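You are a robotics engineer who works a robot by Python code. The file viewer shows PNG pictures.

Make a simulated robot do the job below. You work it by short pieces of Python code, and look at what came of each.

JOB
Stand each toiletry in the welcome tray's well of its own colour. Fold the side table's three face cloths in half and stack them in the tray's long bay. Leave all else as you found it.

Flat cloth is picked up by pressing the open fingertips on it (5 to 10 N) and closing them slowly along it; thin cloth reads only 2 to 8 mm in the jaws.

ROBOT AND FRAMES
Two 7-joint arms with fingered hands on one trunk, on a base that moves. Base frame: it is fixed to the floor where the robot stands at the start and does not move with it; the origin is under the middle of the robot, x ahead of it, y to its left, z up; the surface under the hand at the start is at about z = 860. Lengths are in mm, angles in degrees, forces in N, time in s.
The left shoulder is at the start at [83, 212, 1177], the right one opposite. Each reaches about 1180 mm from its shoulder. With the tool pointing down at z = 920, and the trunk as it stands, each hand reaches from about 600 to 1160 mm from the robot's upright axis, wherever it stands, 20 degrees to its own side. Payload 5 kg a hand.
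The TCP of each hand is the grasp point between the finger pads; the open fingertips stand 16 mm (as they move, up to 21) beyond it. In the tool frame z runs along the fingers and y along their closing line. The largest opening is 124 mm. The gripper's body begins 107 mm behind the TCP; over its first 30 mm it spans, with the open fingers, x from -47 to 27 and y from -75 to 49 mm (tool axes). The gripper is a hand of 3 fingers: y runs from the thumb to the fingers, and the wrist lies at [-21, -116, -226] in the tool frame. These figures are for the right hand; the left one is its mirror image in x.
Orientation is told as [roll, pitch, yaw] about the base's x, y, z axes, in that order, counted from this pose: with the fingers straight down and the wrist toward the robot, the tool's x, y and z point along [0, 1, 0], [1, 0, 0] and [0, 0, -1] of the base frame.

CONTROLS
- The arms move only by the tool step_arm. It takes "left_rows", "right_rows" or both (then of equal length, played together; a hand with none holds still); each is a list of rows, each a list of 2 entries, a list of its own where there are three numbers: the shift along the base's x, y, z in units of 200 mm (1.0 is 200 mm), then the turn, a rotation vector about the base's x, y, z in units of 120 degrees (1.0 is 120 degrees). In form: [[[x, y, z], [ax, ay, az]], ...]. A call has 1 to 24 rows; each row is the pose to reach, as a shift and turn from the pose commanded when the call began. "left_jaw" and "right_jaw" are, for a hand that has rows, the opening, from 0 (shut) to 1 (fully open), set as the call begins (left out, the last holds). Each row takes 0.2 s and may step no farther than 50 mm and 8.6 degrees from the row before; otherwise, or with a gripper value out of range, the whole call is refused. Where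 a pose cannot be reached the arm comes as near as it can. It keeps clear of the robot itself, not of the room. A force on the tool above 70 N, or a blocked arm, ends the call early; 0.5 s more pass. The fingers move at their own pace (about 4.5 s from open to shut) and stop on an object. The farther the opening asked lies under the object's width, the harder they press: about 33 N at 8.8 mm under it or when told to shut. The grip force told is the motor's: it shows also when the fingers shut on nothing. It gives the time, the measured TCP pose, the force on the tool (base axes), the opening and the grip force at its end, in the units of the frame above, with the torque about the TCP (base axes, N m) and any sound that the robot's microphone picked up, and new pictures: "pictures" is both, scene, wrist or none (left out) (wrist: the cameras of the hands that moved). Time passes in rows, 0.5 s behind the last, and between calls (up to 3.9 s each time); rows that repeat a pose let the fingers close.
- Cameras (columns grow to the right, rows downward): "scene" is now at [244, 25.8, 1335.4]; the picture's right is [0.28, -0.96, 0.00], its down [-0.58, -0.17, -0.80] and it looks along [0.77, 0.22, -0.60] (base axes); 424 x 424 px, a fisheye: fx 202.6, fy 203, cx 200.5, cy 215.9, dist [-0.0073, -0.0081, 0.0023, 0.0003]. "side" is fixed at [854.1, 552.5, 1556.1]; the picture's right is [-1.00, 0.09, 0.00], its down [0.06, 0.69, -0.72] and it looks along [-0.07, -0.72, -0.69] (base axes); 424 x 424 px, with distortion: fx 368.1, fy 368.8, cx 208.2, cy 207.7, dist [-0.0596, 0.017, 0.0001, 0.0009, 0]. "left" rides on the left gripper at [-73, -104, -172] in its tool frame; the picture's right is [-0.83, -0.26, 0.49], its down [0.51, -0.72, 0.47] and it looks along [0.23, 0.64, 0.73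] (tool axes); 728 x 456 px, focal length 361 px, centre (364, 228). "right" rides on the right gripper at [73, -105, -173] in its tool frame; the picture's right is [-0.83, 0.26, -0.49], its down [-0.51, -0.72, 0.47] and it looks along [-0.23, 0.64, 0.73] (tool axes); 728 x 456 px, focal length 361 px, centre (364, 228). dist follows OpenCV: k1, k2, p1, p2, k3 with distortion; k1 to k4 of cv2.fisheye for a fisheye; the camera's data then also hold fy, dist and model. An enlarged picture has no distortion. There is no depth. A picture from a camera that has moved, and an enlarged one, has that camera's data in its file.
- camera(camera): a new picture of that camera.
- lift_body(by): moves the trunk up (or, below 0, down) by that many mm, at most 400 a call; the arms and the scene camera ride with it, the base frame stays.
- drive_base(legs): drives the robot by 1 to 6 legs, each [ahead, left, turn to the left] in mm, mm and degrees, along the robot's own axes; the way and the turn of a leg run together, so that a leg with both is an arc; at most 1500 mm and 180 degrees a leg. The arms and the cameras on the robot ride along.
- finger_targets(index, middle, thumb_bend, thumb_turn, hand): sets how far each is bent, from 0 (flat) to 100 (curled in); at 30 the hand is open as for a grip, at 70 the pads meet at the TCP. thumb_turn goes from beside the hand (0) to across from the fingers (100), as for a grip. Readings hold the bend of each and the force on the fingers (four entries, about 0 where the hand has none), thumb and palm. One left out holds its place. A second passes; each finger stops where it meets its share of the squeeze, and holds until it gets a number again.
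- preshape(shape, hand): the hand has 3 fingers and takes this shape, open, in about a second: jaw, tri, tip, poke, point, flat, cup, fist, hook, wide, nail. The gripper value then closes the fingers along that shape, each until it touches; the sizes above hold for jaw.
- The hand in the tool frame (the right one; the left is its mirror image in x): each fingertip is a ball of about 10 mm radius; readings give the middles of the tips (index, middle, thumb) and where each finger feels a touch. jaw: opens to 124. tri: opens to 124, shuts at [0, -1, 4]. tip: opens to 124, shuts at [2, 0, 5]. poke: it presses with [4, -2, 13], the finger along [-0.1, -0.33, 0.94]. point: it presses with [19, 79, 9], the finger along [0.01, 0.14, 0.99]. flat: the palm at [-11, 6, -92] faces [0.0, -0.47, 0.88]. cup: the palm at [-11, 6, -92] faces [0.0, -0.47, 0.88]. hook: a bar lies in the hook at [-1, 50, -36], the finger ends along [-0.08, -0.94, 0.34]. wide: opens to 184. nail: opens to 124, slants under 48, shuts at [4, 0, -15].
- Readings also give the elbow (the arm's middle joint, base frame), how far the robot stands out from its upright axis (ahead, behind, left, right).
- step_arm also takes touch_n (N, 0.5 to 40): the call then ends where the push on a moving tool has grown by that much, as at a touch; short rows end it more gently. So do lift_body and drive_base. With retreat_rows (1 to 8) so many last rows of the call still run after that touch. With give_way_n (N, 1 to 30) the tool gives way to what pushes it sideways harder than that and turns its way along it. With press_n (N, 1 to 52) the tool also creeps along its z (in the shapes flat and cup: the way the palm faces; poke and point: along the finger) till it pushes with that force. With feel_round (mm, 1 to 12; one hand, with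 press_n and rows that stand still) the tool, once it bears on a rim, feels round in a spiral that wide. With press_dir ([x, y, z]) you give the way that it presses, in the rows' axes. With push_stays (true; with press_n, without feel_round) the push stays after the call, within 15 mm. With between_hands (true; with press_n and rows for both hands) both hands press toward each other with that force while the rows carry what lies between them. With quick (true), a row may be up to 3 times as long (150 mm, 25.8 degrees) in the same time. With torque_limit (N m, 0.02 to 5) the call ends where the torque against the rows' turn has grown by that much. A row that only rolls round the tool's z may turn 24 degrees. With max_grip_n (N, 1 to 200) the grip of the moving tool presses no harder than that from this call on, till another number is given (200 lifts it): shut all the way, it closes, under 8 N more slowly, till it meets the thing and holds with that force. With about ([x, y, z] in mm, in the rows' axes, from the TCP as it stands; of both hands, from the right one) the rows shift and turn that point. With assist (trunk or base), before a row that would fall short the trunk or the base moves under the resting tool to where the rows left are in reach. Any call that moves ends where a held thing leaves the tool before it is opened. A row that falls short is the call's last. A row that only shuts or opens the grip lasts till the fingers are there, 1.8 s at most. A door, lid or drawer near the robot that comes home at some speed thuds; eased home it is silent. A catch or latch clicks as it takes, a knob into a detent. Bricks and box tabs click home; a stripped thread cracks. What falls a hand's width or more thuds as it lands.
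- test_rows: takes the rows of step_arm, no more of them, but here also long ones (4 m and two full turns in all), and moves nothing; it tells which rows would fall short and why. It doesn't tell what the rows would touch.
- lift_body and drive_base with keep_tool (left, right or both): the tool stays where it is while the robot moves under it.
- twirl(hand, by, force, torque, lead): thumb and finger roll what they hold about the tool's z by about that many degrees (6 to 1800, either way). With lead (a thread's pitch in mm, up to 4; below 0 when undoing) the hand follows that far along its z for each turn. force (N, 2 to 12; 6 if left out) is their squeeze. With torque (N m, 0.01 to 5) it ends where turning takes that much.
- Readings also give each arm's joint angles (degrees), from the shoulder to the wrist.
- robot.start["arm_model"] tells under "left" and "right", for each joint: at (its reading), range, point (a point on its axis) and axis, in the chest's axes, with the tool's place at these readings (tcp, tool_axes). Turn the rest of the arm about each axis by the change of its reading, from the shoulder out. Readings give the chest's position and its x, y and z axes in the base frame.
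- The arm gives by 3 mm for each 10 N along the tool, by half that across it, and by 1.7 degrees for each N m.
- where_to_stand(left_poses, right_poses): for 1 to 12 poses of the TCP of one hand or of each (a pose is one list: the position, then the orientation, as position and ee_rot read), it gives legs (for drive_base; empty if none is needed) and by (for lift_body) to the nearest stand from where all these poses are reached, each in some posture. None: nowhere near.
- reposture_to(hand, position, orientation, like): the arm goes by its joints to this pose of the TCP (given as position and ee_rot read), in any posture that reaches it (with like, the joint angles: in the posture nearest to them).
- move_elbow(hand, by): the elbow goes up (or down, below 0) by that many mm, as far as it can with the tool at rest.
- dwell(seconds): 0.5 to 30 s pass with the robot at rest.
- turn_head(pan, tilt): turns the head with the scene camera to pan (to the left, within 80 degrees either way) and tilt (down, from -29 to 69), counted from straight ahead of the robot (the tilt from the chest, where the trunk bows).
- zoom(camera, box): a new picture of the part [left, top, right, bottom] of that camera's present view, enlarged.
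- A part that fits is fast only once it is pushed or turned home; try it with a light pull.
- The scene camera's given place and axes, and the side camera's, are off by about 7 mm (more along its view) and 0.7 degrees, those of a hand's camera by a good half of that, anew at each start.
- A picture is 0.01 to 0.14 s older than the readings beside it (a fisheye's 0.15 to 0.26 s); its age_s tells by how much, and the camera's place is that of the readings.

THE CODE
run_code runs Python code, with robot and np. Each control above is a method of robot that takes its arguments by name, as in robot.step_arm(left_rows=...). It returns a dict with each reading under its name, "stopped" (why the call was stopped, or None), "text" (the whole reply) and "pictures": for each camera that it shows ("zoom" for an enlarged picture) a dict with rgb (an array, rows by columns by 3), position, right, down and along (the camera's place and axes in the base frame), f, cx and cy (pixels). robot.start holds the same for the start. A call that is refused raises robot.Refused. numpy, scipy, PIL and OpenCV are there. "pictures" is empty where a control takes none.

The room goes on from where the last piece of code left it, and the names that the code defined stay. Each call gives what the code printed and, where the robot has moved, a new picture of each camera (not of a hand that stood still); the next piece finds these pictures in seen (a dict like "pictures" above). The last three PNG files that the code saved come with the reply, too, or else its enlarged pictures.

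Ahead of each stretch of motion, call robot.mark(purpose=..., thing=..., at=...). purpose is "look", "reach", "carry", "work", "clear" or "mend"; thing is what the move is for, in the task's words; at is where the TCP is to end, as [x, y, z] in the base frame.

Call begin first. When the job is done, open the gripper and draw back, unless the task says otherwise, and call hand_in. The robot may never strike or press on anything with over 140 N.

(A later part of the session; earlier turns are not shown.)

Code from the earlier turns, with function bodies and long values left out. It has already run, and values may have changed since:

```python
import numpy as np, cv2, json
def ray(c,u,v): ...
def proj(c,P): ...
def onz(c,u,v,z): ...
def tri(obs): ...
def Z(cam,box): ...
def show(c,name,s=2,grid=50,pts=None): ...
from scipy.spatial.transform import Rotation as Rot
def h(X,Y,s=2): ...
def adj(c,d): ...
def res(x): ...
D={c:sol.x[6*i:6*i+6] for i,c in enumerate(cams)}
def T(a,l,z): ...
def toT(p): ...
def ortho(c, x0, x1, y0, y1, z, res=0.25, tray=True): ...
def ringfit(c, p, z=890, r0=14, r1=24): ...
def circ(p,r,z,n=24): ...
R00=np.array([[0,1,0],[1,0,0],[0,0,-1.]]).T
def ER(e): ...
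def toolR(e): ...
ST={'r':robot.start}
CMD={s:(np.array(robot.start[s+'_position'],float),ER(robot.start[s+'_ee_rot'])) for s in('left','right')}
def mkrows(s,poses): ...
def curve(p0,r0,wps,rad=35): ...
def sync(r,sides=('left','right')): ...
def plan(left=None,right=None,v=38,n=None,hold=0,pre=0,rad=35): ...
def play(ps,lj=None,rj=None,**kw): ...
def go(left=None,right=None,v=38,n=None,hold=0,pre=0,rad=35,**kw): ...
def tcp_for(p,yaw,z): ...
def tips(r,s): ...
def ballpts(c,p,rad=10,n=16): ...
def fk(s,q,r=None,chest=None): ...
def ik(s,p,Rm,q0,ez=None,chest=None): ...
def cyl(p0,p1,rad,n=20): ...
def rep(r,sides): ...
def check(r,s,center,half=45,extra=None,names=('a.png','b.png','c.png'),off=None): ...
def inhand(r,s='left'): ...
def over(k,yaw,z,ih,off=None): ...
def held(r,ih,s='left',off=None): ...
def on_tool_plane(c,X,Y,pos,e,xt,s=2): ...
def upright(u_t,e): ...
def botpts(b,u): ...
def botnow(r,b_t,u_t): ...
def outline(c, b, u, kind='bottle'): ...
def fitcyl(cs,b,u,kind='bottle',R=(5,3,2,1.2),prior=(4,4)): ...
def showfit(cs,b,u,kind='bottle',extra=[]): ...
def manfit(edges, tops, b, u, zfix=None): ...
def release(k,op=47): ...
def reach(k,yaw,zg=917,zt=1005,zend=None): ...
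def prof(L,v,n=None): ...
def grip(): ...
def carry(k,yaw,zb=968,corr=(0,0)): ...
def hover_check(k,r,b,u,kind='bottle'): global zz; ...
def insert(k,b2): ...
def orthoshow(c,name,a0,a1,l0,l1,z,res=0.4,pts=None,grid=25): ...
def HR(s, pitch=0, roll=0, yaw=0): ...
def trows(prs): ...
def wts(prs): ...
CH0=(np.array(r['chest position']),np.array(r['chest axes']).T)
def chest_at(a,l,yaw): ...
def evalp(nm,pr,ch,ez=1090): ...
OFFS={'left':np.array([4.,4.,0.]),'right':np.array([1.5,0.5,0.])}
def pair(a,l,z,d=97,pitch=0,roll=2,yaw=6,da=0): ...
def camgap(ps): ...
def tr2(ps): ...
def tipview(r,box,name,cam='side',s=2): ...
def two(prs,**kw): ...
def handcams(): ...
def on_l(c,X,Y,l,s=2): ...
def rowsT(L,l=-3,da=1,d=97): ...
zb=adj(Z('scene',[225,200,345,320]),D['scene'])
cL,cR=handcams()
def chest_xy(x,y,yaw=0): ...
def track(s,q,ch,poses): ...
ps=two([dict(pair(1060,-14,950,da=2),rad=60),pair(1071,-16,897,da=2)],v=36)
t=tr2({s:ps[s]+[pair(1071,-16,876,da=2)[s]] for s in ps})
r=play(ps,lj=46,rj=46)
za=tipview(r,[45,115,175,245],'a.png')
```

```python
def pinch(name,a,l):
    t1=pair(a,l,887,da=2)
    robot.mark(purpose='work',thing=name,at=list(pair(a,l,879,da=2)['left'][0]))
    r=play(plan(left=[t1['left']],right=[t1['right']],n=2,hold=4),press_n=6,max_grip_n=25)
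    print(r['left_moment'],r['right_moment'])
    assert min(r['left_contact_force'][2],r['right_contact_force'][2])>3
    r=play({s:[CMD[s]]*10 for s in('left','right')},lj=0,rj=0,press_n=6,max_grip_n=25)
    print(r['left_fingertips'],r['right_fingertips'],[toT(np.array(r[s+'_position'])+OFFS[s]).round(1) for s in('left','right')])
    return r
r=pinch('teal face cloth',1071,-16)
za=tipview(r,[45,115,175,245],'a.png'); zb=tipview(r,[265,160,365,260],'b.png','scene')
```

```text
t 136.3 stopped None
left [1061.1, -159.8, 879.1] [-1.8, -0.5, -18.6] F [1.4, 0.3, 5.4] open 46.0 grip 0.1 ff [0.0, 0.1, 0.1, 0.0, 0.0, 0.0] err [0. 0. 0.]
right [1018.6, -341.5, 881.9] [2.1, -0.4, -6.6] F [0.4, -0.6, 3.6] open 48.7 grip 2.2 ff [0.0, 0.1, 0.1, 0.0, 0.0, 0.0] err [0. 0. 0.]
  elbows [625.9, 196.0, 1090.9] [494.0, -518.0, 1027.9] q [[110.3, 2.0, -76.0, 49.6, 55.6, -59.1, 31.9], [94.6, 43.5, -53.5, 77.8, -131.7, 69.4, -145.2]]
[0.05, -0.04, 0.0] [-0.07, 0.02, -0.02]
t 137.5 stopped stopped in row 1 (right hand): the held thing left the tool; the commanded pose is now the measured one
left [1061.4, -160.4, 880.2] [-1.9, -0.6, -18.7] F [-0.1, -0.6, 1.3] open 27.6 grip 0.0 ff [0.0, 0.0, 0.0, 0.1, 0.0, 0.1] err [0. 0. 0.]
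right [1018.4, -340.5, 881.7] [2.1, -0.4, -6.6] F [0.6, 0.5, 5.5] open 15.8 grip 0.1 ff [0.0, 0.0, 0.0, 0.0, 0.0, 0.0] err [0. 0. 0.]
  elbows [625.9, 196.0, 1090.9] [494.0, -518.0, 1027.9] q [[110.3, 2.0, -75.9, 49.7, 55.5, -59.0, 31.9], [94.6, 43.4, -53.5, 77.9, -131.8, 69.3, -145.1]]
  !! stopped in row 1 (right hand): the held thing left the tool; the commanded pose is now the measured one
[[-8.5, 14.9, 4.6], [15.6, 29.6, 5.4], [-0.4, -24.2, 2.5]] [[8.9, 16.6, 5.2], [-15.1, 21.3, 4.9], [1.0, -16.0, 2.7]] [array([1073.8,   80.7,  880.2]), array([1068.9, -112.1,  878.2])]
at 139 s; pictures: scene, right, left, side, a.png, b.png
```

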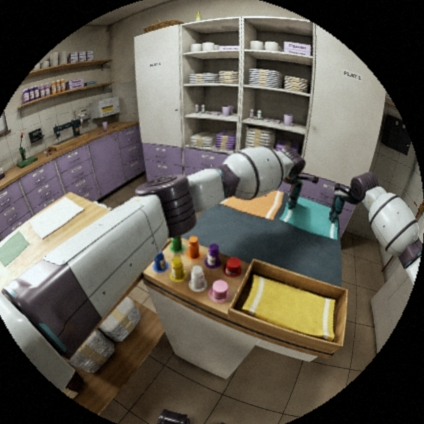

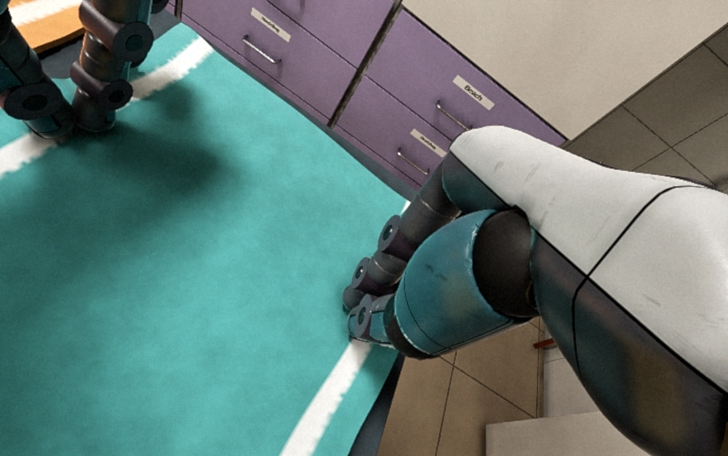

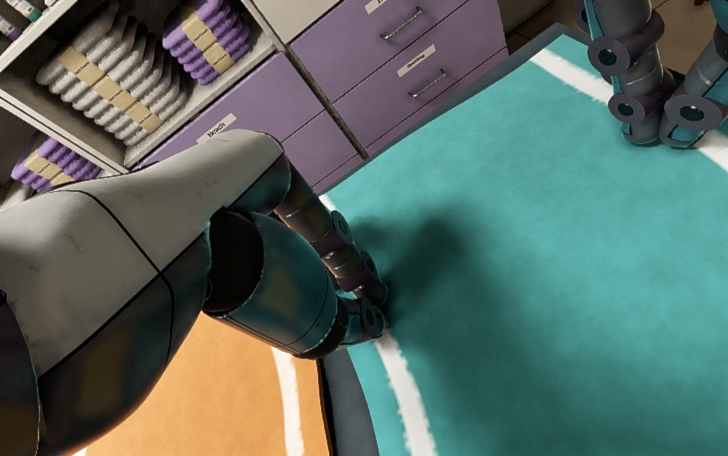

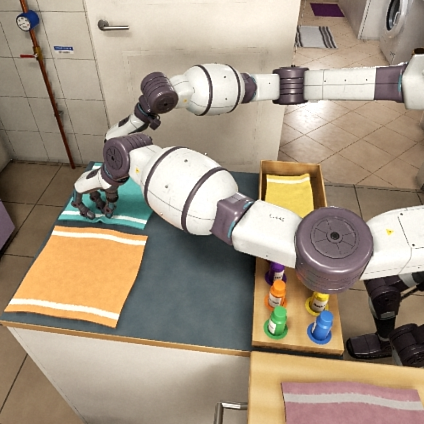

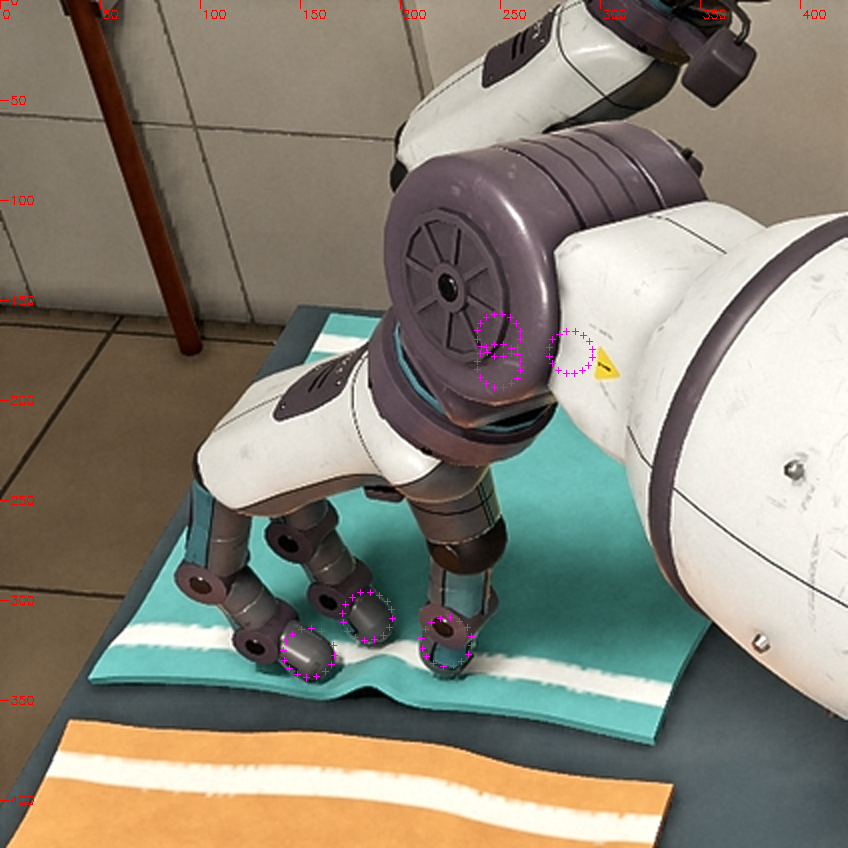

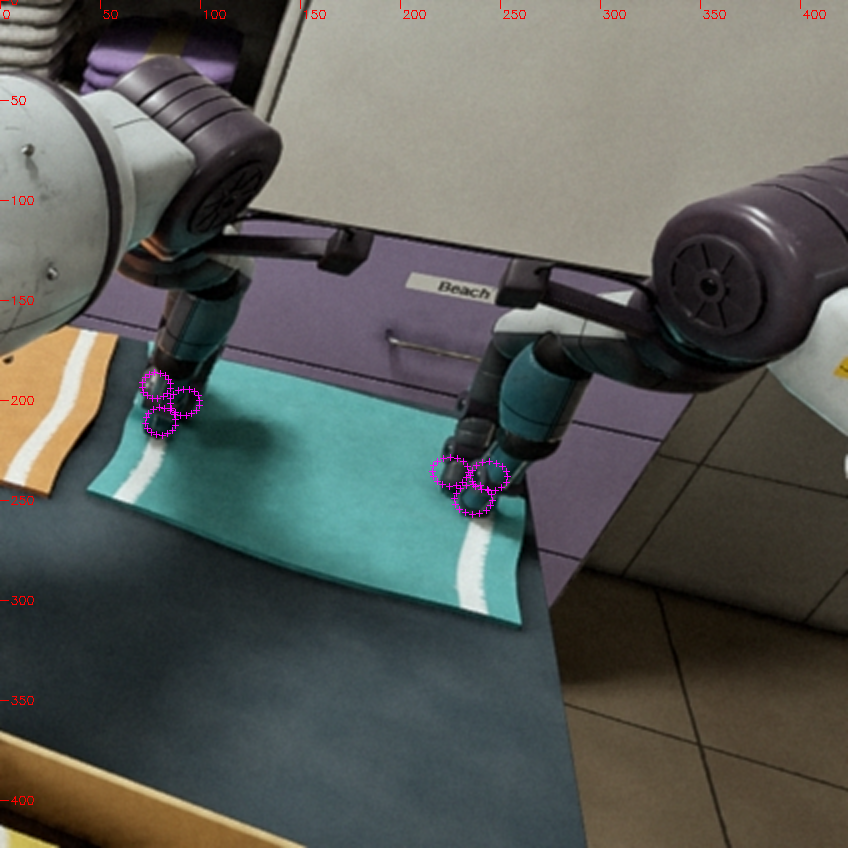

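```python
za=adj(Z('side',[50,165,160,275]),D['side']);show(za,'a.png')
zb=Z('left',[540,40,728,190]);zc=Z('right',[0,40,200,190]);show(zb,'b.png',s=1.2);show(zc,'c.png',s=1.2)
```

```text
at 139 s; pictures: a.png, b.png, c.png
```

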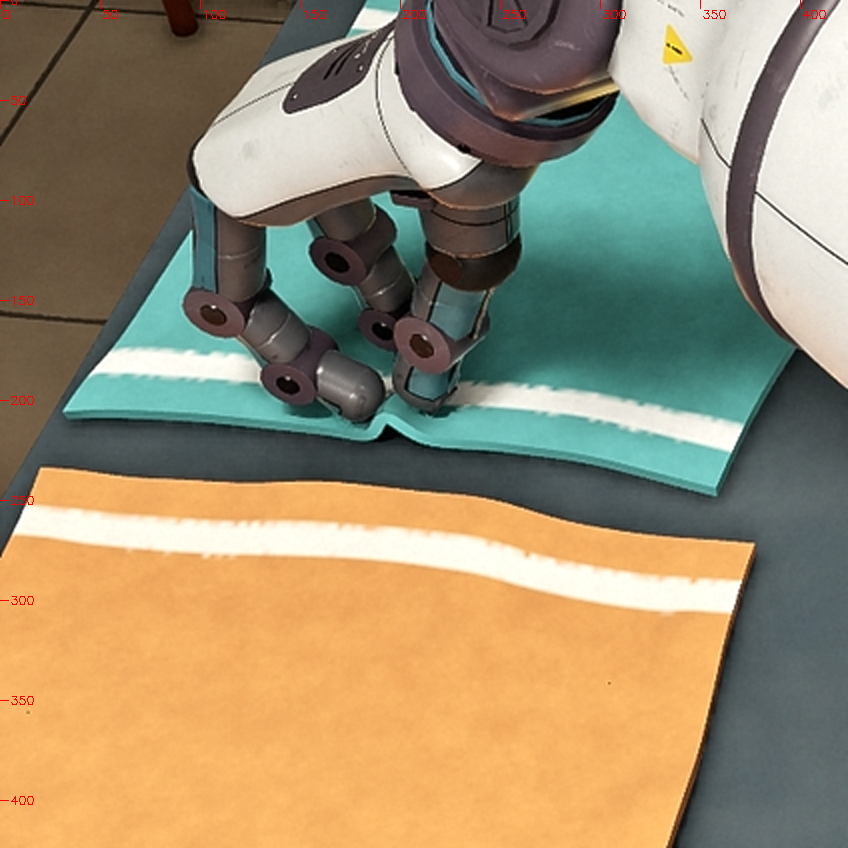

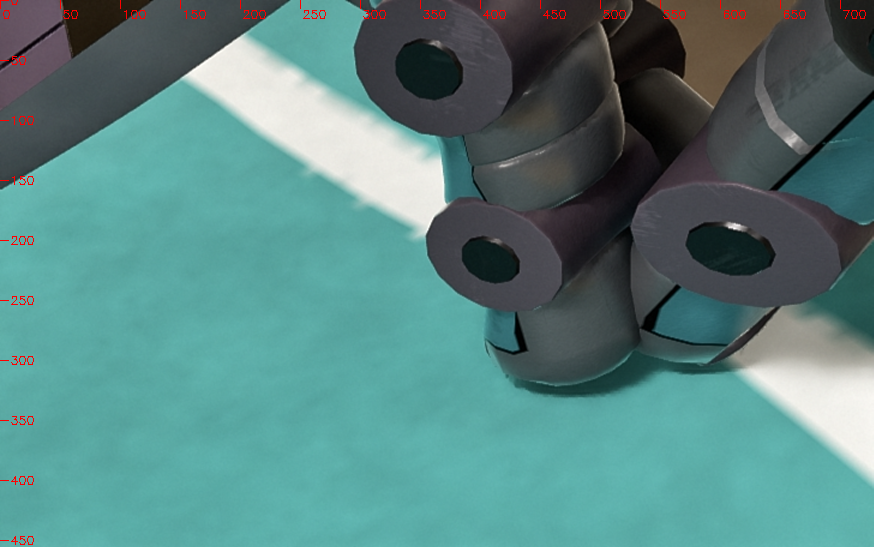

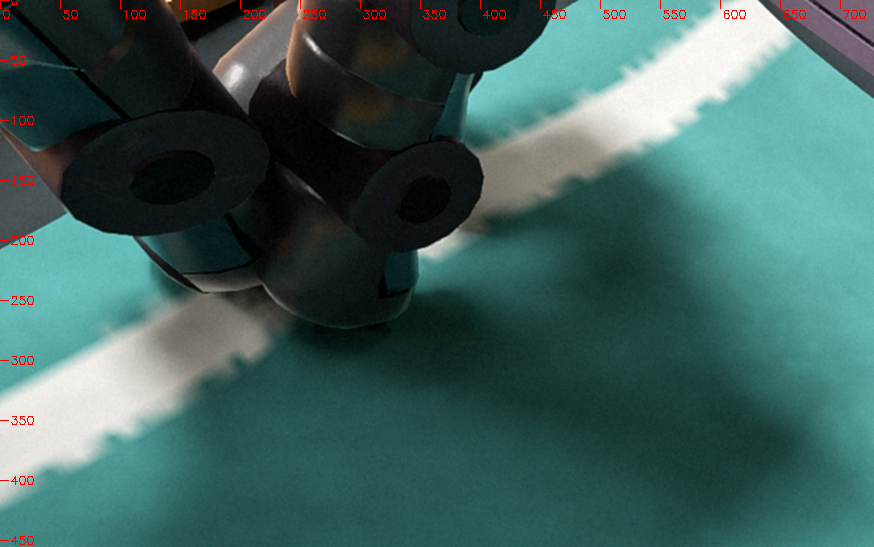

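```python
robot.mark(purpose='mend',thing='teal face cloth',at=list(pair(1071,-16,890,da=2)['left'][0]))
t1=pair(1071,-16,891,da=2)
ps=plan(left=[t1['left']],right=[t1['right']],n=3,hold=6)
r=play(ps,lj=47,rj=47)
za=adj(Z('side',[45,150,175,280]),D['side']);zb=adj(Z('scene',[265,160,365,260]),D['scene'])
orthoshow(za,'a.png',920,1225,-170,140,865.5); orthoshow(zb,'b.png',920,1225,-170,140,865.5)
```

```text
t 141.4 stopped None
left [1060.8, -160.1, 889.8] [-2.1, -0.2, -18.7] F [-0.2, -0.2, -0.2] open 47.6 grip 0.1 ff [0.0, 0.0, 0.0, 0.0, 0.0, 0.1] err [ 0.1 -0.2 -1.2]
right [1019.3, -341.5, 892.5] [2.1, -0.2, -6.6] F [0.2, 0.2, -0.2] open 46.6 grip 0.1 ff [0.1, 0.1, 0.1, 0.0, 0.0, 0.0] err [ 1.  -0.1 -2. ]
  elbows [627.1, 196.1, 1095.9] [496.0, -517.8, 1032.8] q [[110.9, 2.0, -75.3, 49.8, 56.0, -60.1, 31.6], [95.4, 43.5, -53.4, 77.9, -131.2, 70.3, -145.4]]
at 141 s; pictures: scene, right, left, side, a.png, b.png
```

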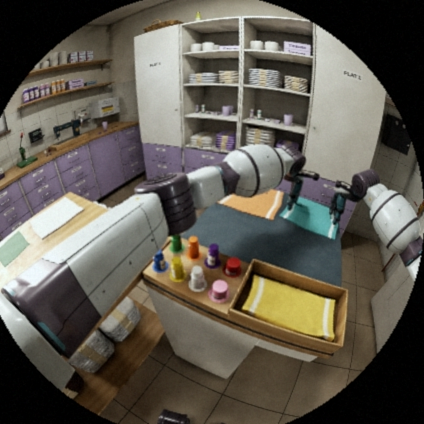

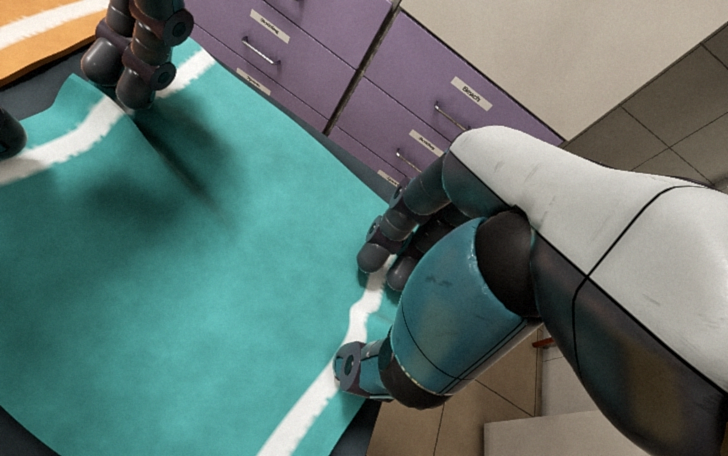

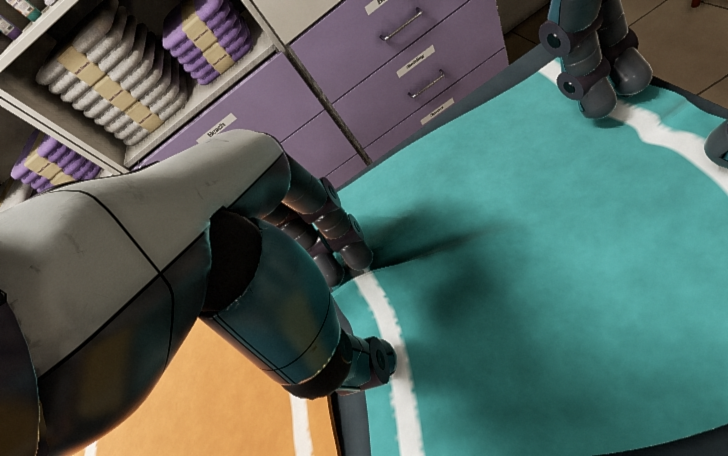

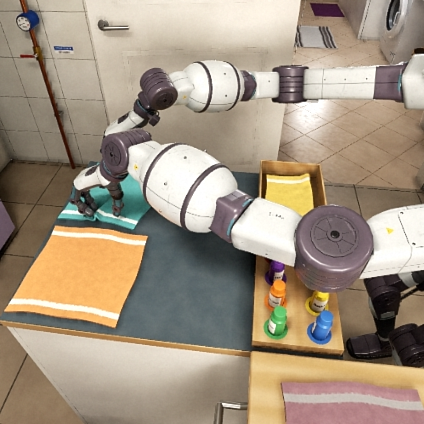

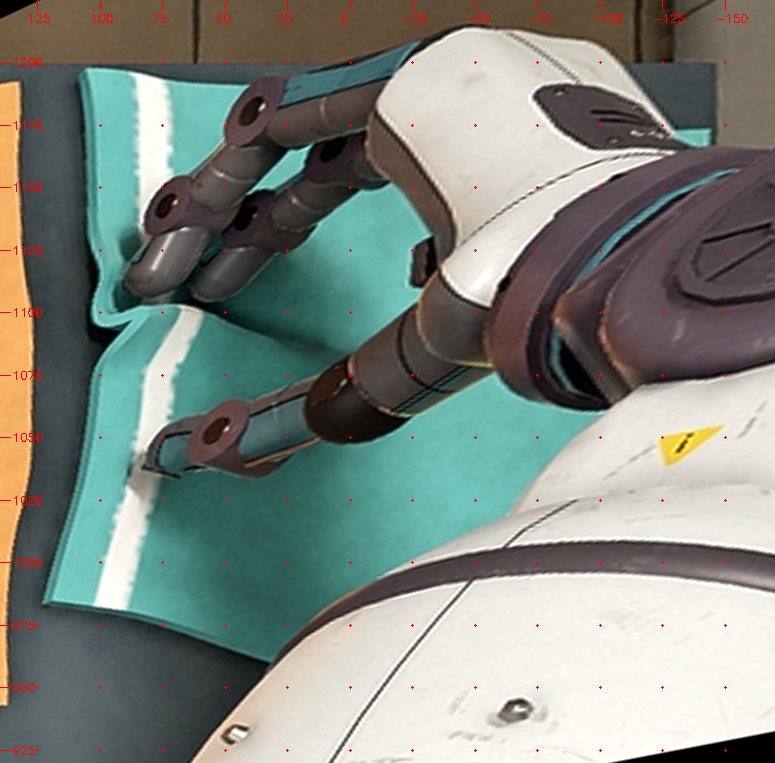

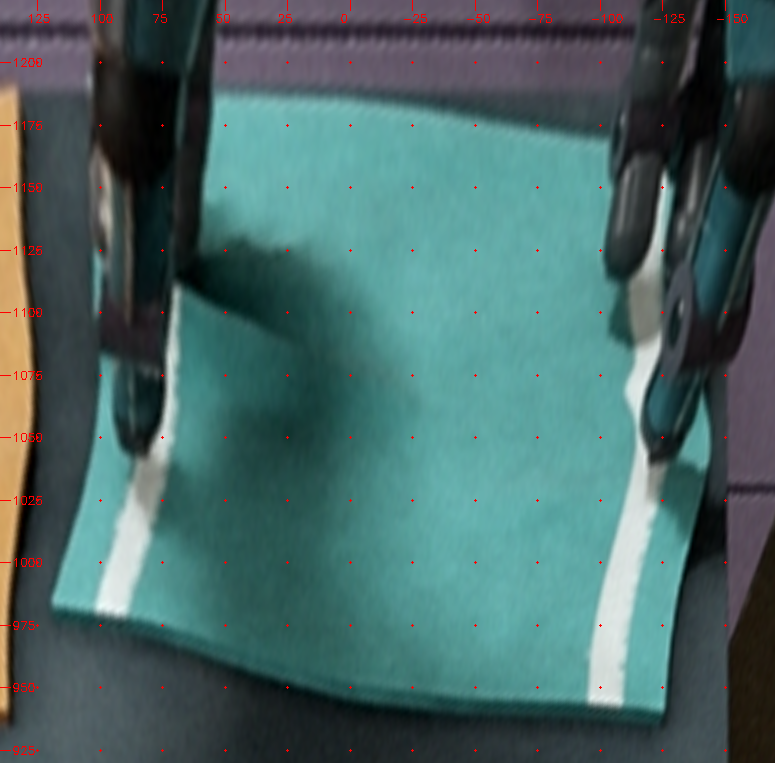

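```python
def pair2(aL,lL,aR,lR,z,pitch=0,rot=None):
    if rot is None: rot=-np.degrees(np.arctan2(aL-aR,lL-lR))
    Rz=Rot.from_euler('z',rot,degrees=True)
    return {'left':(T(aL,lL,z)-OFFS['left'],Rz*HR('left',pitch,2,6)),'right':(T(aR,lR,z)-OFFS['right'],Rz*HR('right',pitch,2,6))}
sync(r)
g1=pair2(1090,76,1058,-114,891,rot=-8); g2=pair2(1090,76,1058,-114,885,rot=-8)
ps=two([dict(g1,rad=6),g2],n=5); print(camgap(ps),tr2(ps))
robot.mark(purpose='mend',thing='teal face cloth',at=list(g2['left'][0]-[0,0,6]))
r=play(ps,lj=36,rj=42)
r=play({s:[CMD[s]]*6 for s in('left','right')},press_n=6,max_grip_n=25)
print(r['left_moment'],r['right_moment'],r['left_fingertips'],r['right_fingertips'])
za=adj(Z('side',[50,165,160,275]),D['side']);show(za,'a.png')
```

```text
70.0 every row is in reach
left fingertips at the last pose, as now bent (base frame): [[1103.0, -191.0, 880.0], [1113.0, -169.0, 879.0], [1045.0, -153.0, 881.0]]
right fingertips at the last pose, as now bent (base frame): [[1042.0, -340.0, 883.0], [1035.0, -364.0, 883.0], [975.0, -331.0, 884.0]]
t 142.9 stopped None
left [1076.5, -168.4, 885.2] [-1.9, -0.2, -26.4] F [-0.3, -0.2, -0.2] open 33.6 grip 0.0 ff [0.0, 0.0, 0.0, 0.0, 0.1, 0.1] err [0.3 0.1 0.2]
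right [1007.0, -339.5, 888.0] [1.7, -0.1, -14.7] F [0.1, 0.1, 0.2] open 42.5 grip 0.1 ff [0.0, 0.0, 0.0, 0.0, 0.0, 0.0] err [-0.4  0.4 -0.5]
  elbows [624.8, 167.0, 1097.8] [493.1, -519.9, 1029.0] q [[110.9, -1.5, -72.8, 40.9, 61.8, -56.7, 16.5], [94.7, 43.8, -54.1, 81.2, -136.4, 74.5, -134.9]]
t 144.3 stopped None
left [1075.7, -168.4, 879.6] [-1.8, -0.4, -26.4] F [1.0, 0.0, 4.8] open 36.1 grip 0.1 ff [0.0, 0.0, 0.0, 0.1, 0.0, 0.0] err [0. 0. 0.]
right [1007.1, -339.8, 881.7] [1.8, -0.3, -14.7] F [0.5, -0.6, 5.8] open 42.7 grip 0.1 ff [0.0, 0.0, 0.0, 0.0, 0.0, 0.0] err [0. 0. 0.]
  elbows [625.0, 167.1, 1094.1] [490.9, -520.1, 1026.9] q [[110.4, -1.5, -72.8, 40.9, 61.4, -56.2, 16.5], [94.3, 43.8, -54.3, 81.1, -136.8, 73.7, -134.7]]
[0.04, -0.06, 0.01] [-0.04, -0.02, 0.0] [[-8.0, 27.1, 5.0], [16.2, 27.9, 5.6], [0.2, -28.6, 3.9]] [[8.5, 29.3, 4.8], [-15.3, 30.6, 3.8], [0.1, -31.8, 3.9]]
at 144 s; pictures: scene, right, left, side, a.png
```

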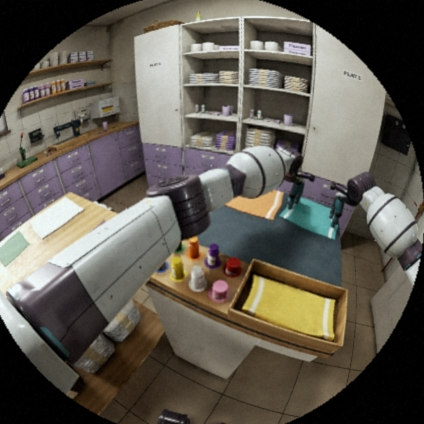

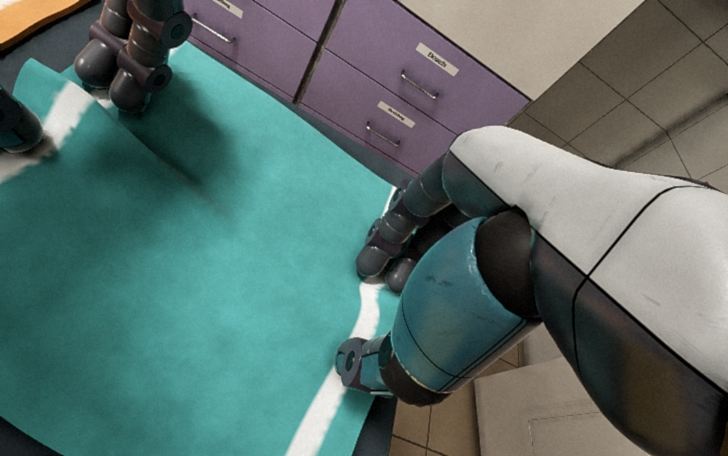

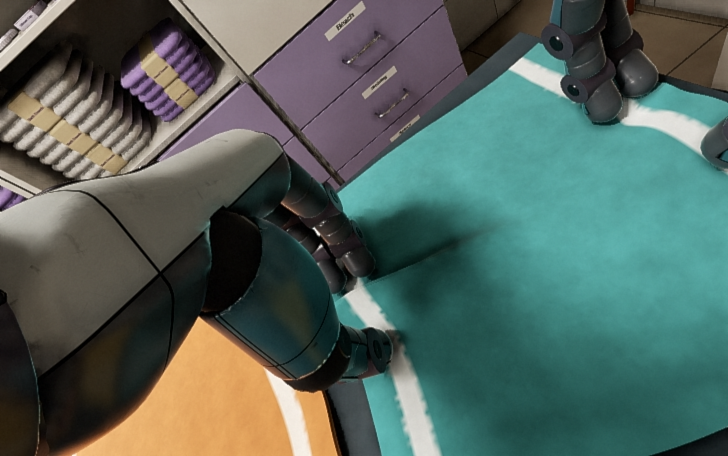

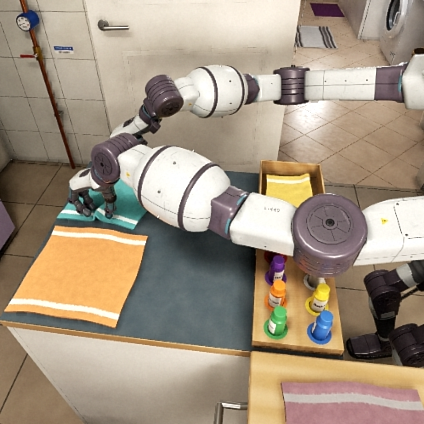

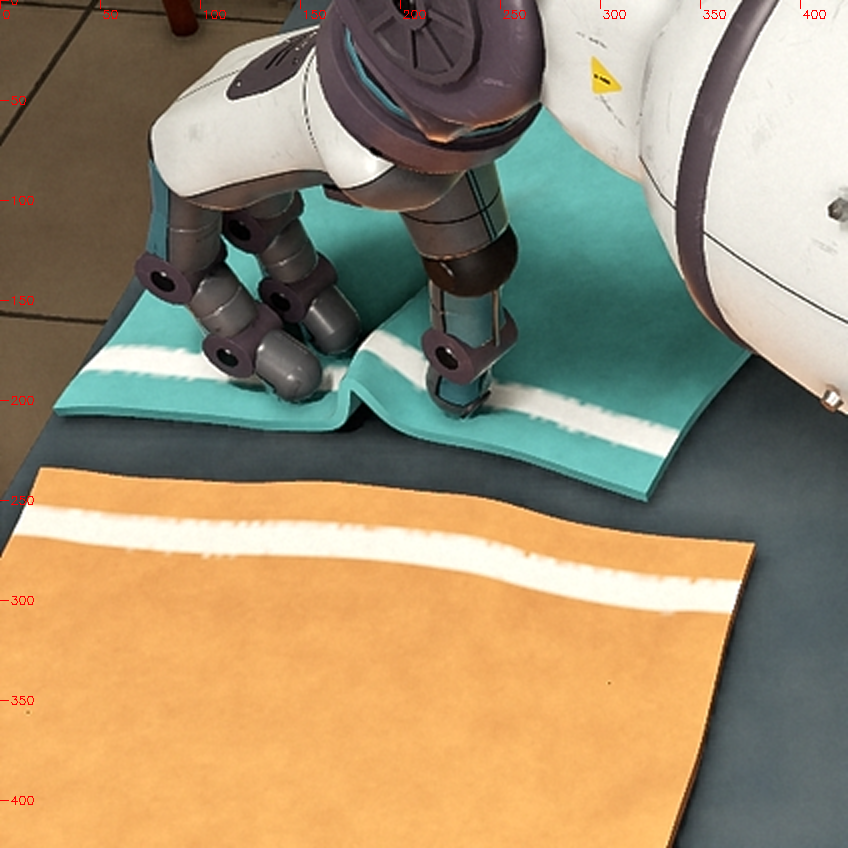

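```python
r=play({s:[CMD[s]]*8 for s in('left','right')},lj=0,rj=0,press_n=6,max_grip_n=25)
print(r['left_fingertips'],r['right_fingertips'],[toT(np.array(r[s+'_position'])+OFFS[s]).round(1) for s in('left','right')])
za=adj(Z('side',[45,150,175,280]),D['side']);zb=adj(Z('scene',[265,160,365,260]),D['scene'])
orthoshow(za,'a.png',920,1225,-170,140,865.5); orthoshow(zb,'b.png',920,1225,-170,140,865.5)
```

```text
t 148.2 stopped None
left [1075.3, -168.7, 878.5] [-1.9, -0.3, -26.4] F [-2.0, 0.8, 6.3] open 3.2 grip 24.9 ff [0.1, 0.0, 0.1, 0.1, 0.0, 0.1] err [0. 0. 0.]
right [1007.2, -339.5, 881.8] [1.9, -0.4, -14.8] F [0.0, 0.6, 6.5] open 4.3 grip 24.8 ff [0.0, 0.0, 0.0, 0.1, 0.0, 0.1] err [0. 0. 0.]
  elbows [624.0, 166.1, 1093.0] [491.9, -519.9, 1026.0] q [[110.3, -1.7, -72.6, 40.6, 61.3, -56.2, 16.4], [94.3, 43.7, -54.3, 80.9, -136.7, 73.6, -134.6]]
[[-8.2, 4.6, 5.8], [14.4, 11.4, 1.6], [1.3, -13.7, 3.1]] [[9.6, 9.1, 4.4], [-14.8, 10.9, 1.7], [-0.2, -8.7, 2.1]] [array([1089.2,   75.7,  878.5]), array([1057.8, -113.6,  878.3])]
at 148 s; pictures: scene, right, left, side, a.png, b.png
```

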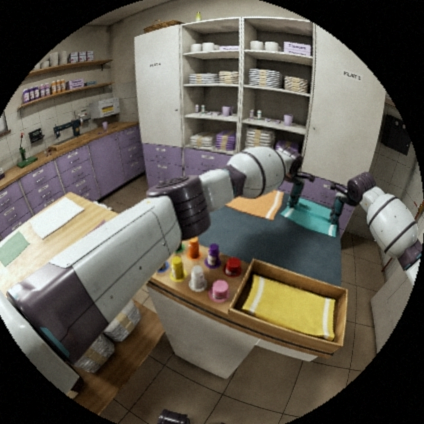

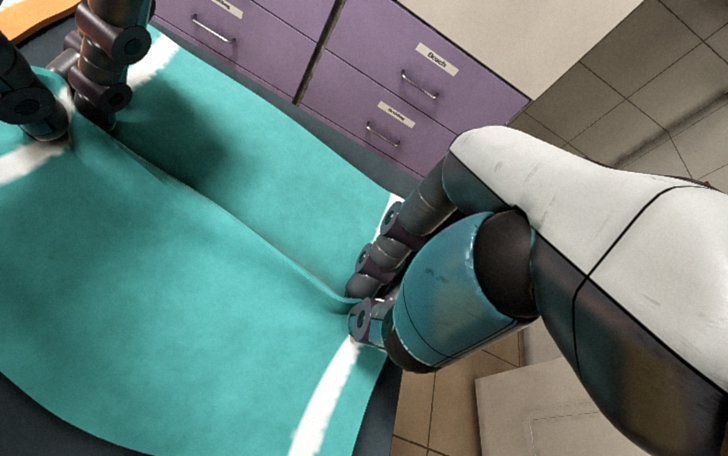

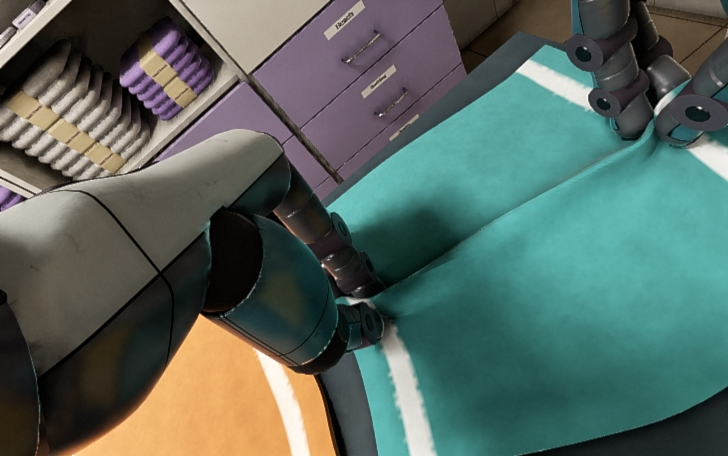

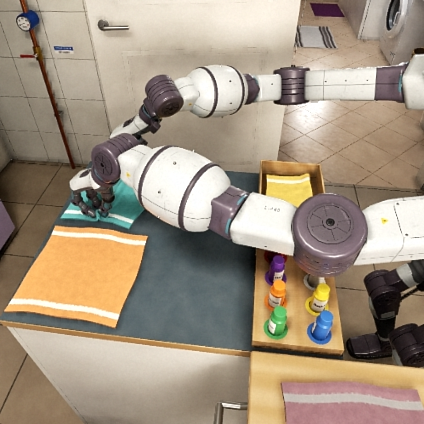

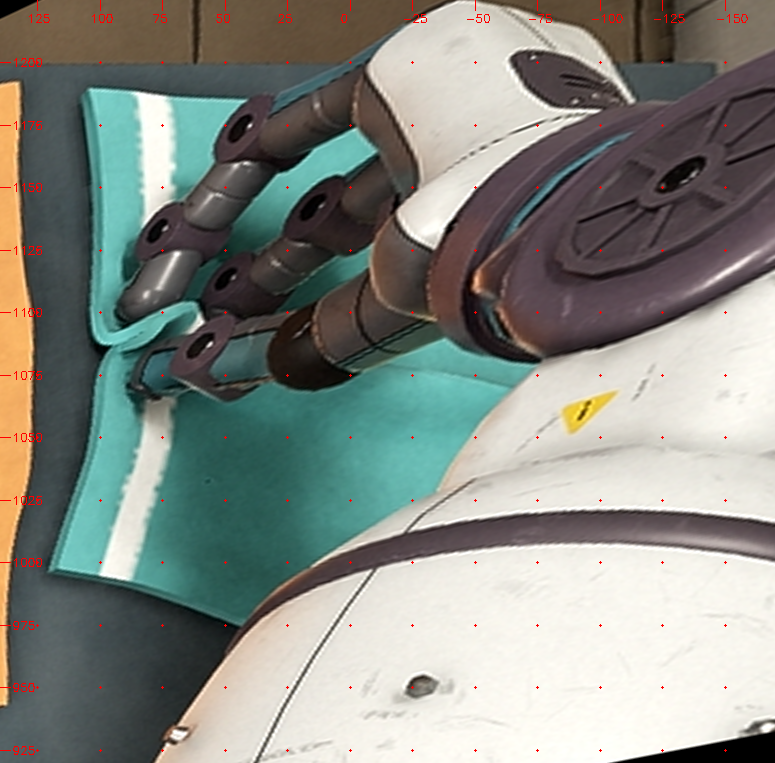

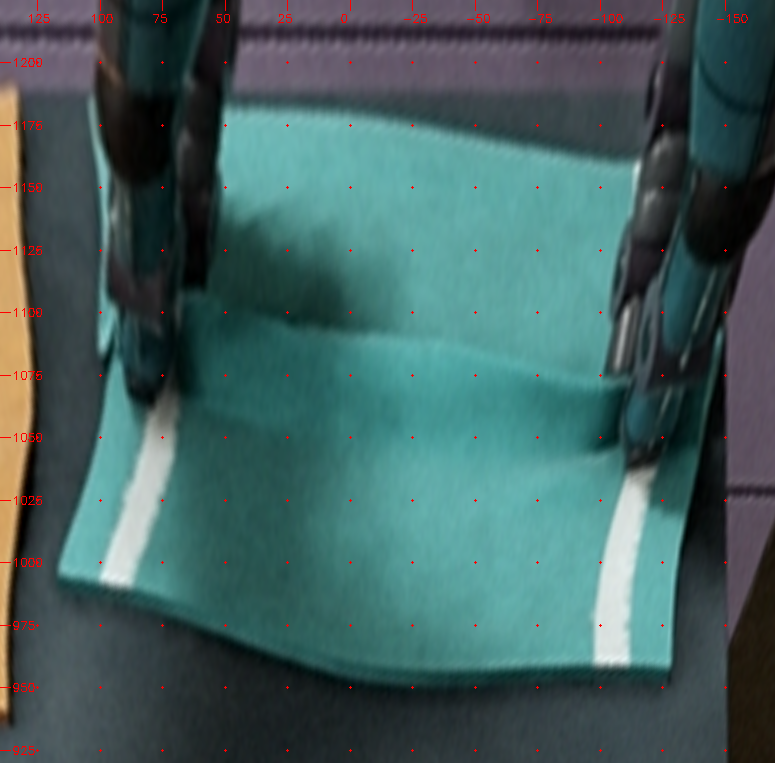

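```python
def lift(name,up):
    robot.mark(purpose='work',thing='fold the '+name,at=list(up['left'][0]))
    cv={s:curve(*CMD[s],[(CMD[s][0]+[0,0,80],CMD[s][1],50),up[s]]) for s in up}
    w=np.array([4,8,13,18,22,24,24,24,22,18,13,7,2.]);us=np.cumsum(w)/w.sum()
    ps={s:[cv[s][0](u) for u in us] for s in up}
    print([round(float(np.linalg.norm(a[0]+OFFS['left']-b[0]-OFFS['right']))) for a,b in zip(ps['left'],ps['right'])])
    t=tr2(ps); assert t.startswith('every'),t
    r=play(ps); sync(r); print(r['left_fingertips'],r['right_fingertips']); return r
r=lift('teal face cloth',pair(1010,0,1052,d=96,pitch=5,da=1))
za=tipview(r,[50,90,200,240],'a.png'); zb=tipview(r,[255,120,385,250],'b.png','scene')
```

```text
[192, 192, 192, 192, 192, 192, 192, 192, 192, 192, 192, 192, 192]
t 151.1 stopped None
left [1004.6, -132.1, 1047.6] [-1.6, -4.9, -18.9] F [-0.1, -0.4, -0.3] open 2.9 grip 25.1 ff [0.1, 0.0, 0.1, 0.1, 0.1, 0.0] err [ 1.1 -0.4 -4.4]
right [963.4, -311.9, 1050.7] [1.2, -4.6, -6.7] F [0.2, 0.4, -0.2] open 0.4 grip 25.2 ff [0.0, 0.1, 0.0, 0.0, 0.0, 0.0] err [-0.1 -0.3 -4.8]
  elbows [628.0, 281.2, 1151.0] [489.0, -545.9, 1088.1] q [[117.4, 12.1, -71.7, 72.1, 55.4, -71.3, 40.2], [103.2, 47.9, -51.6, 92.8, -129.7, 82.8, -139.0]]
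[[-8.2, 4.6, 5.8], [14.4, 11.4, 1.6], [1.3, -13.7, 3.1]] [[12.7, 8.4, 6.2], [-15.7, 10.5, 2.2], [0.9, -7.6, 2.7]]
at 152 s; pictures: scene, right, left, side, a.png, b.png
```

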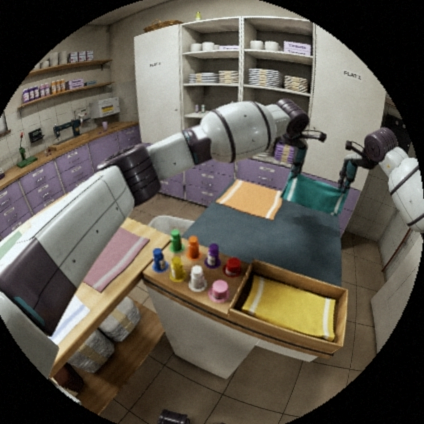

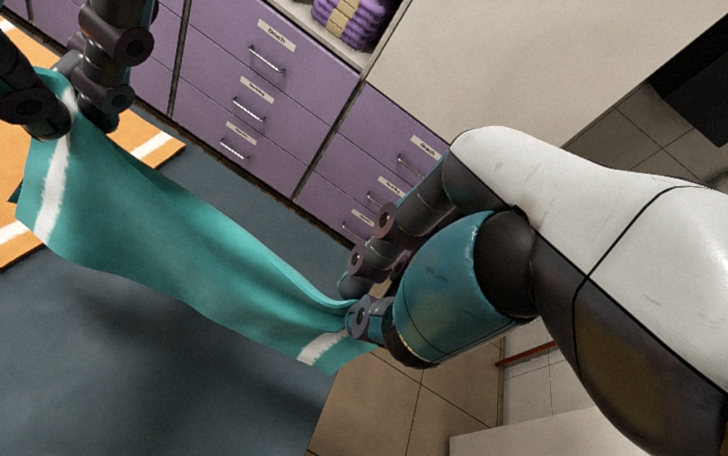

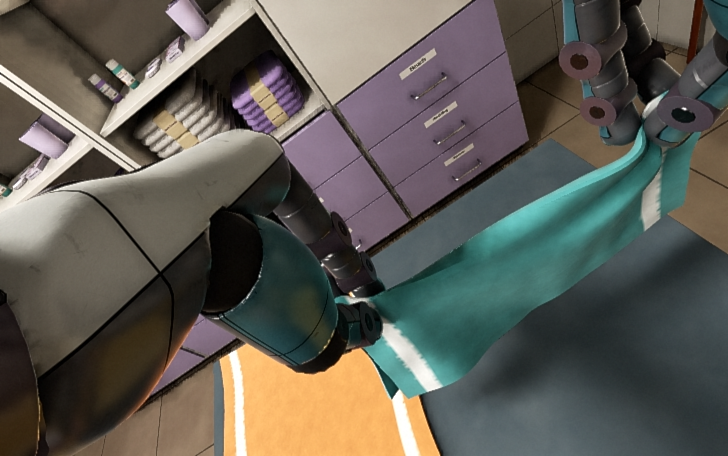

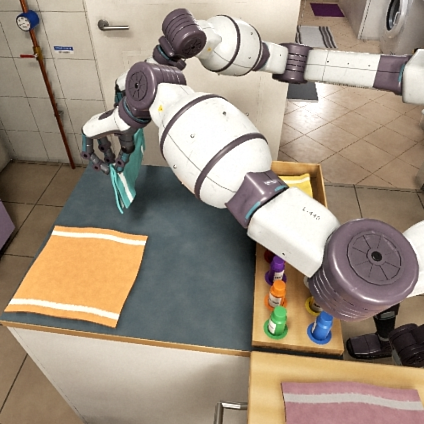

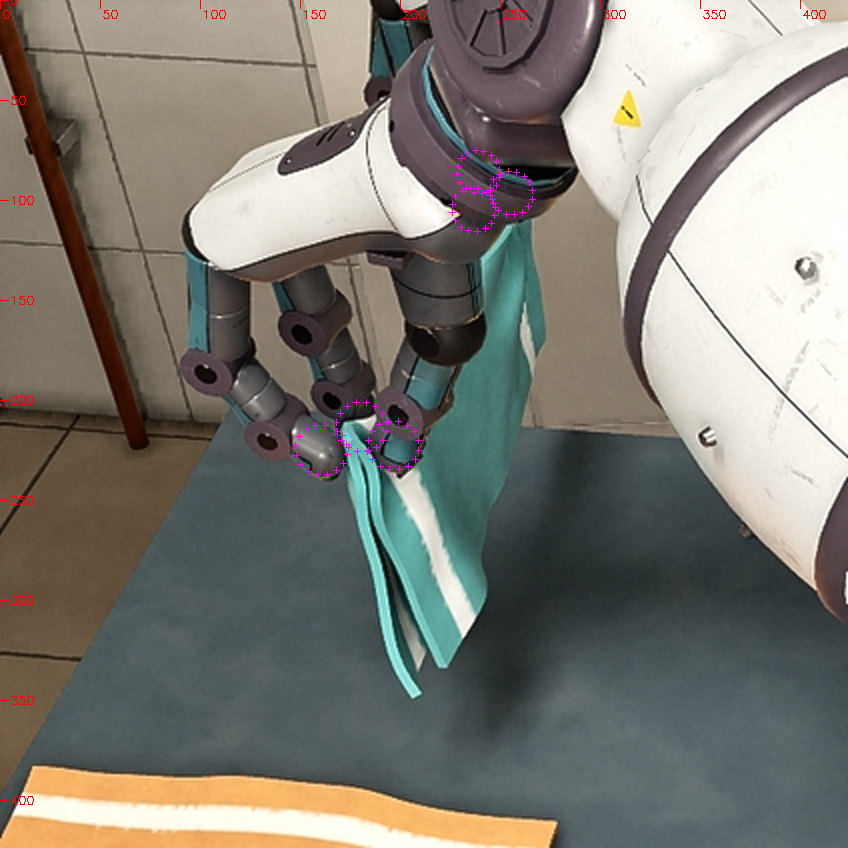

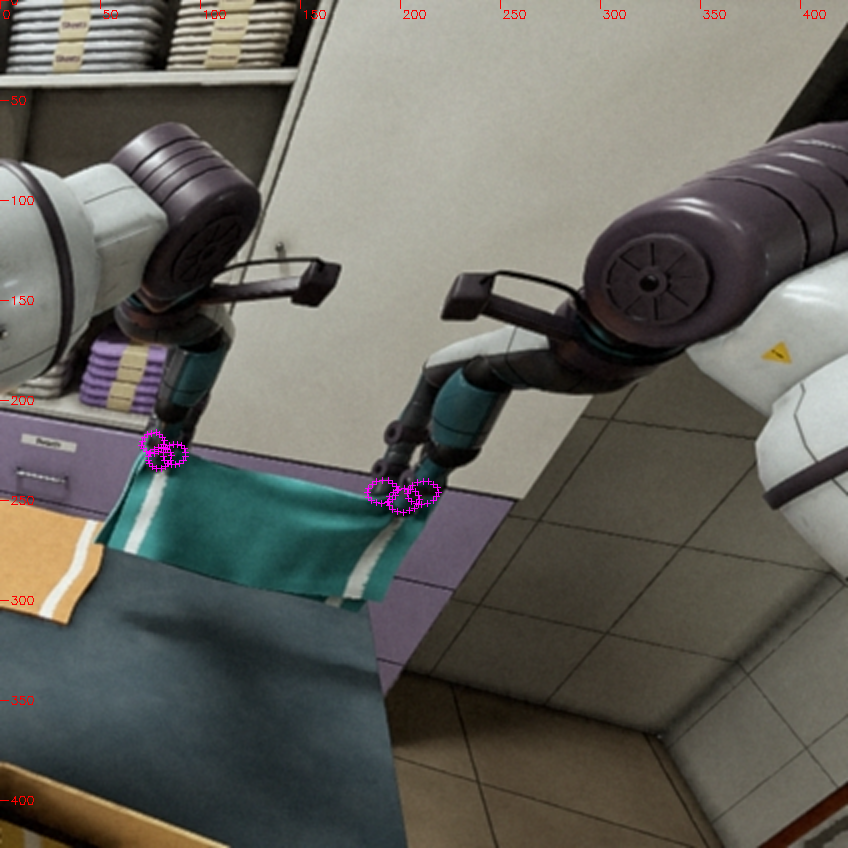

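```python
cL,cR=handcams()
for nm,o in[('near L',[(za,*h(445,666)),(zb,*h(104,546)),(cL,409,397),(cR,16,217)]),('far L',[(za,*h(416,695)),(zb,*h(95,545)),(cL,391,398),(cR,7,201)]),('near R',[(zb,*h(384,600)),(cL,686,207),(cR,331,375)]),('stripe near L',[(za,*h(467,630)),(cL,433,391),(cR,41,238)]),('stripe near R',[(cL,647,228),(cR,304,363),(zb,*h(351,597))])]:
    p,e=tri(o);print(nm,toT(p).round(1),np.round(e,1))
print([toT(np.array(r[s+'_position'])+OFFS[s]).round(1) for s in('left','right')])
z1=adj(Z('scene',[275,165,355,225]),D['scene']);show(z1,'a.png');z2=adj(Z('side',[95,150,160,220]),D['side']);show(z2,'b.png')
```

```text
near L [989.3 121.2 940.9] [1.9 2.9 3.3 2.9]
far L [997.5 134.6 936.2] [0.4 1.5 3.8 2.4]
near R [1007.3 -121.7  941.1] [2.9 4.9 2.1]
stripe near L [984.6  99.3 942.8] [1.1 3.5 2.7]
stripe near R [1009.7  -98.   934.6] [6.1 3.9 3.2]
[array([1012.2,   95.9, 1047.6]), array([1009. ,  -96.3, 1047.2])]
at 152 s; pictures: a.png, b.png
```

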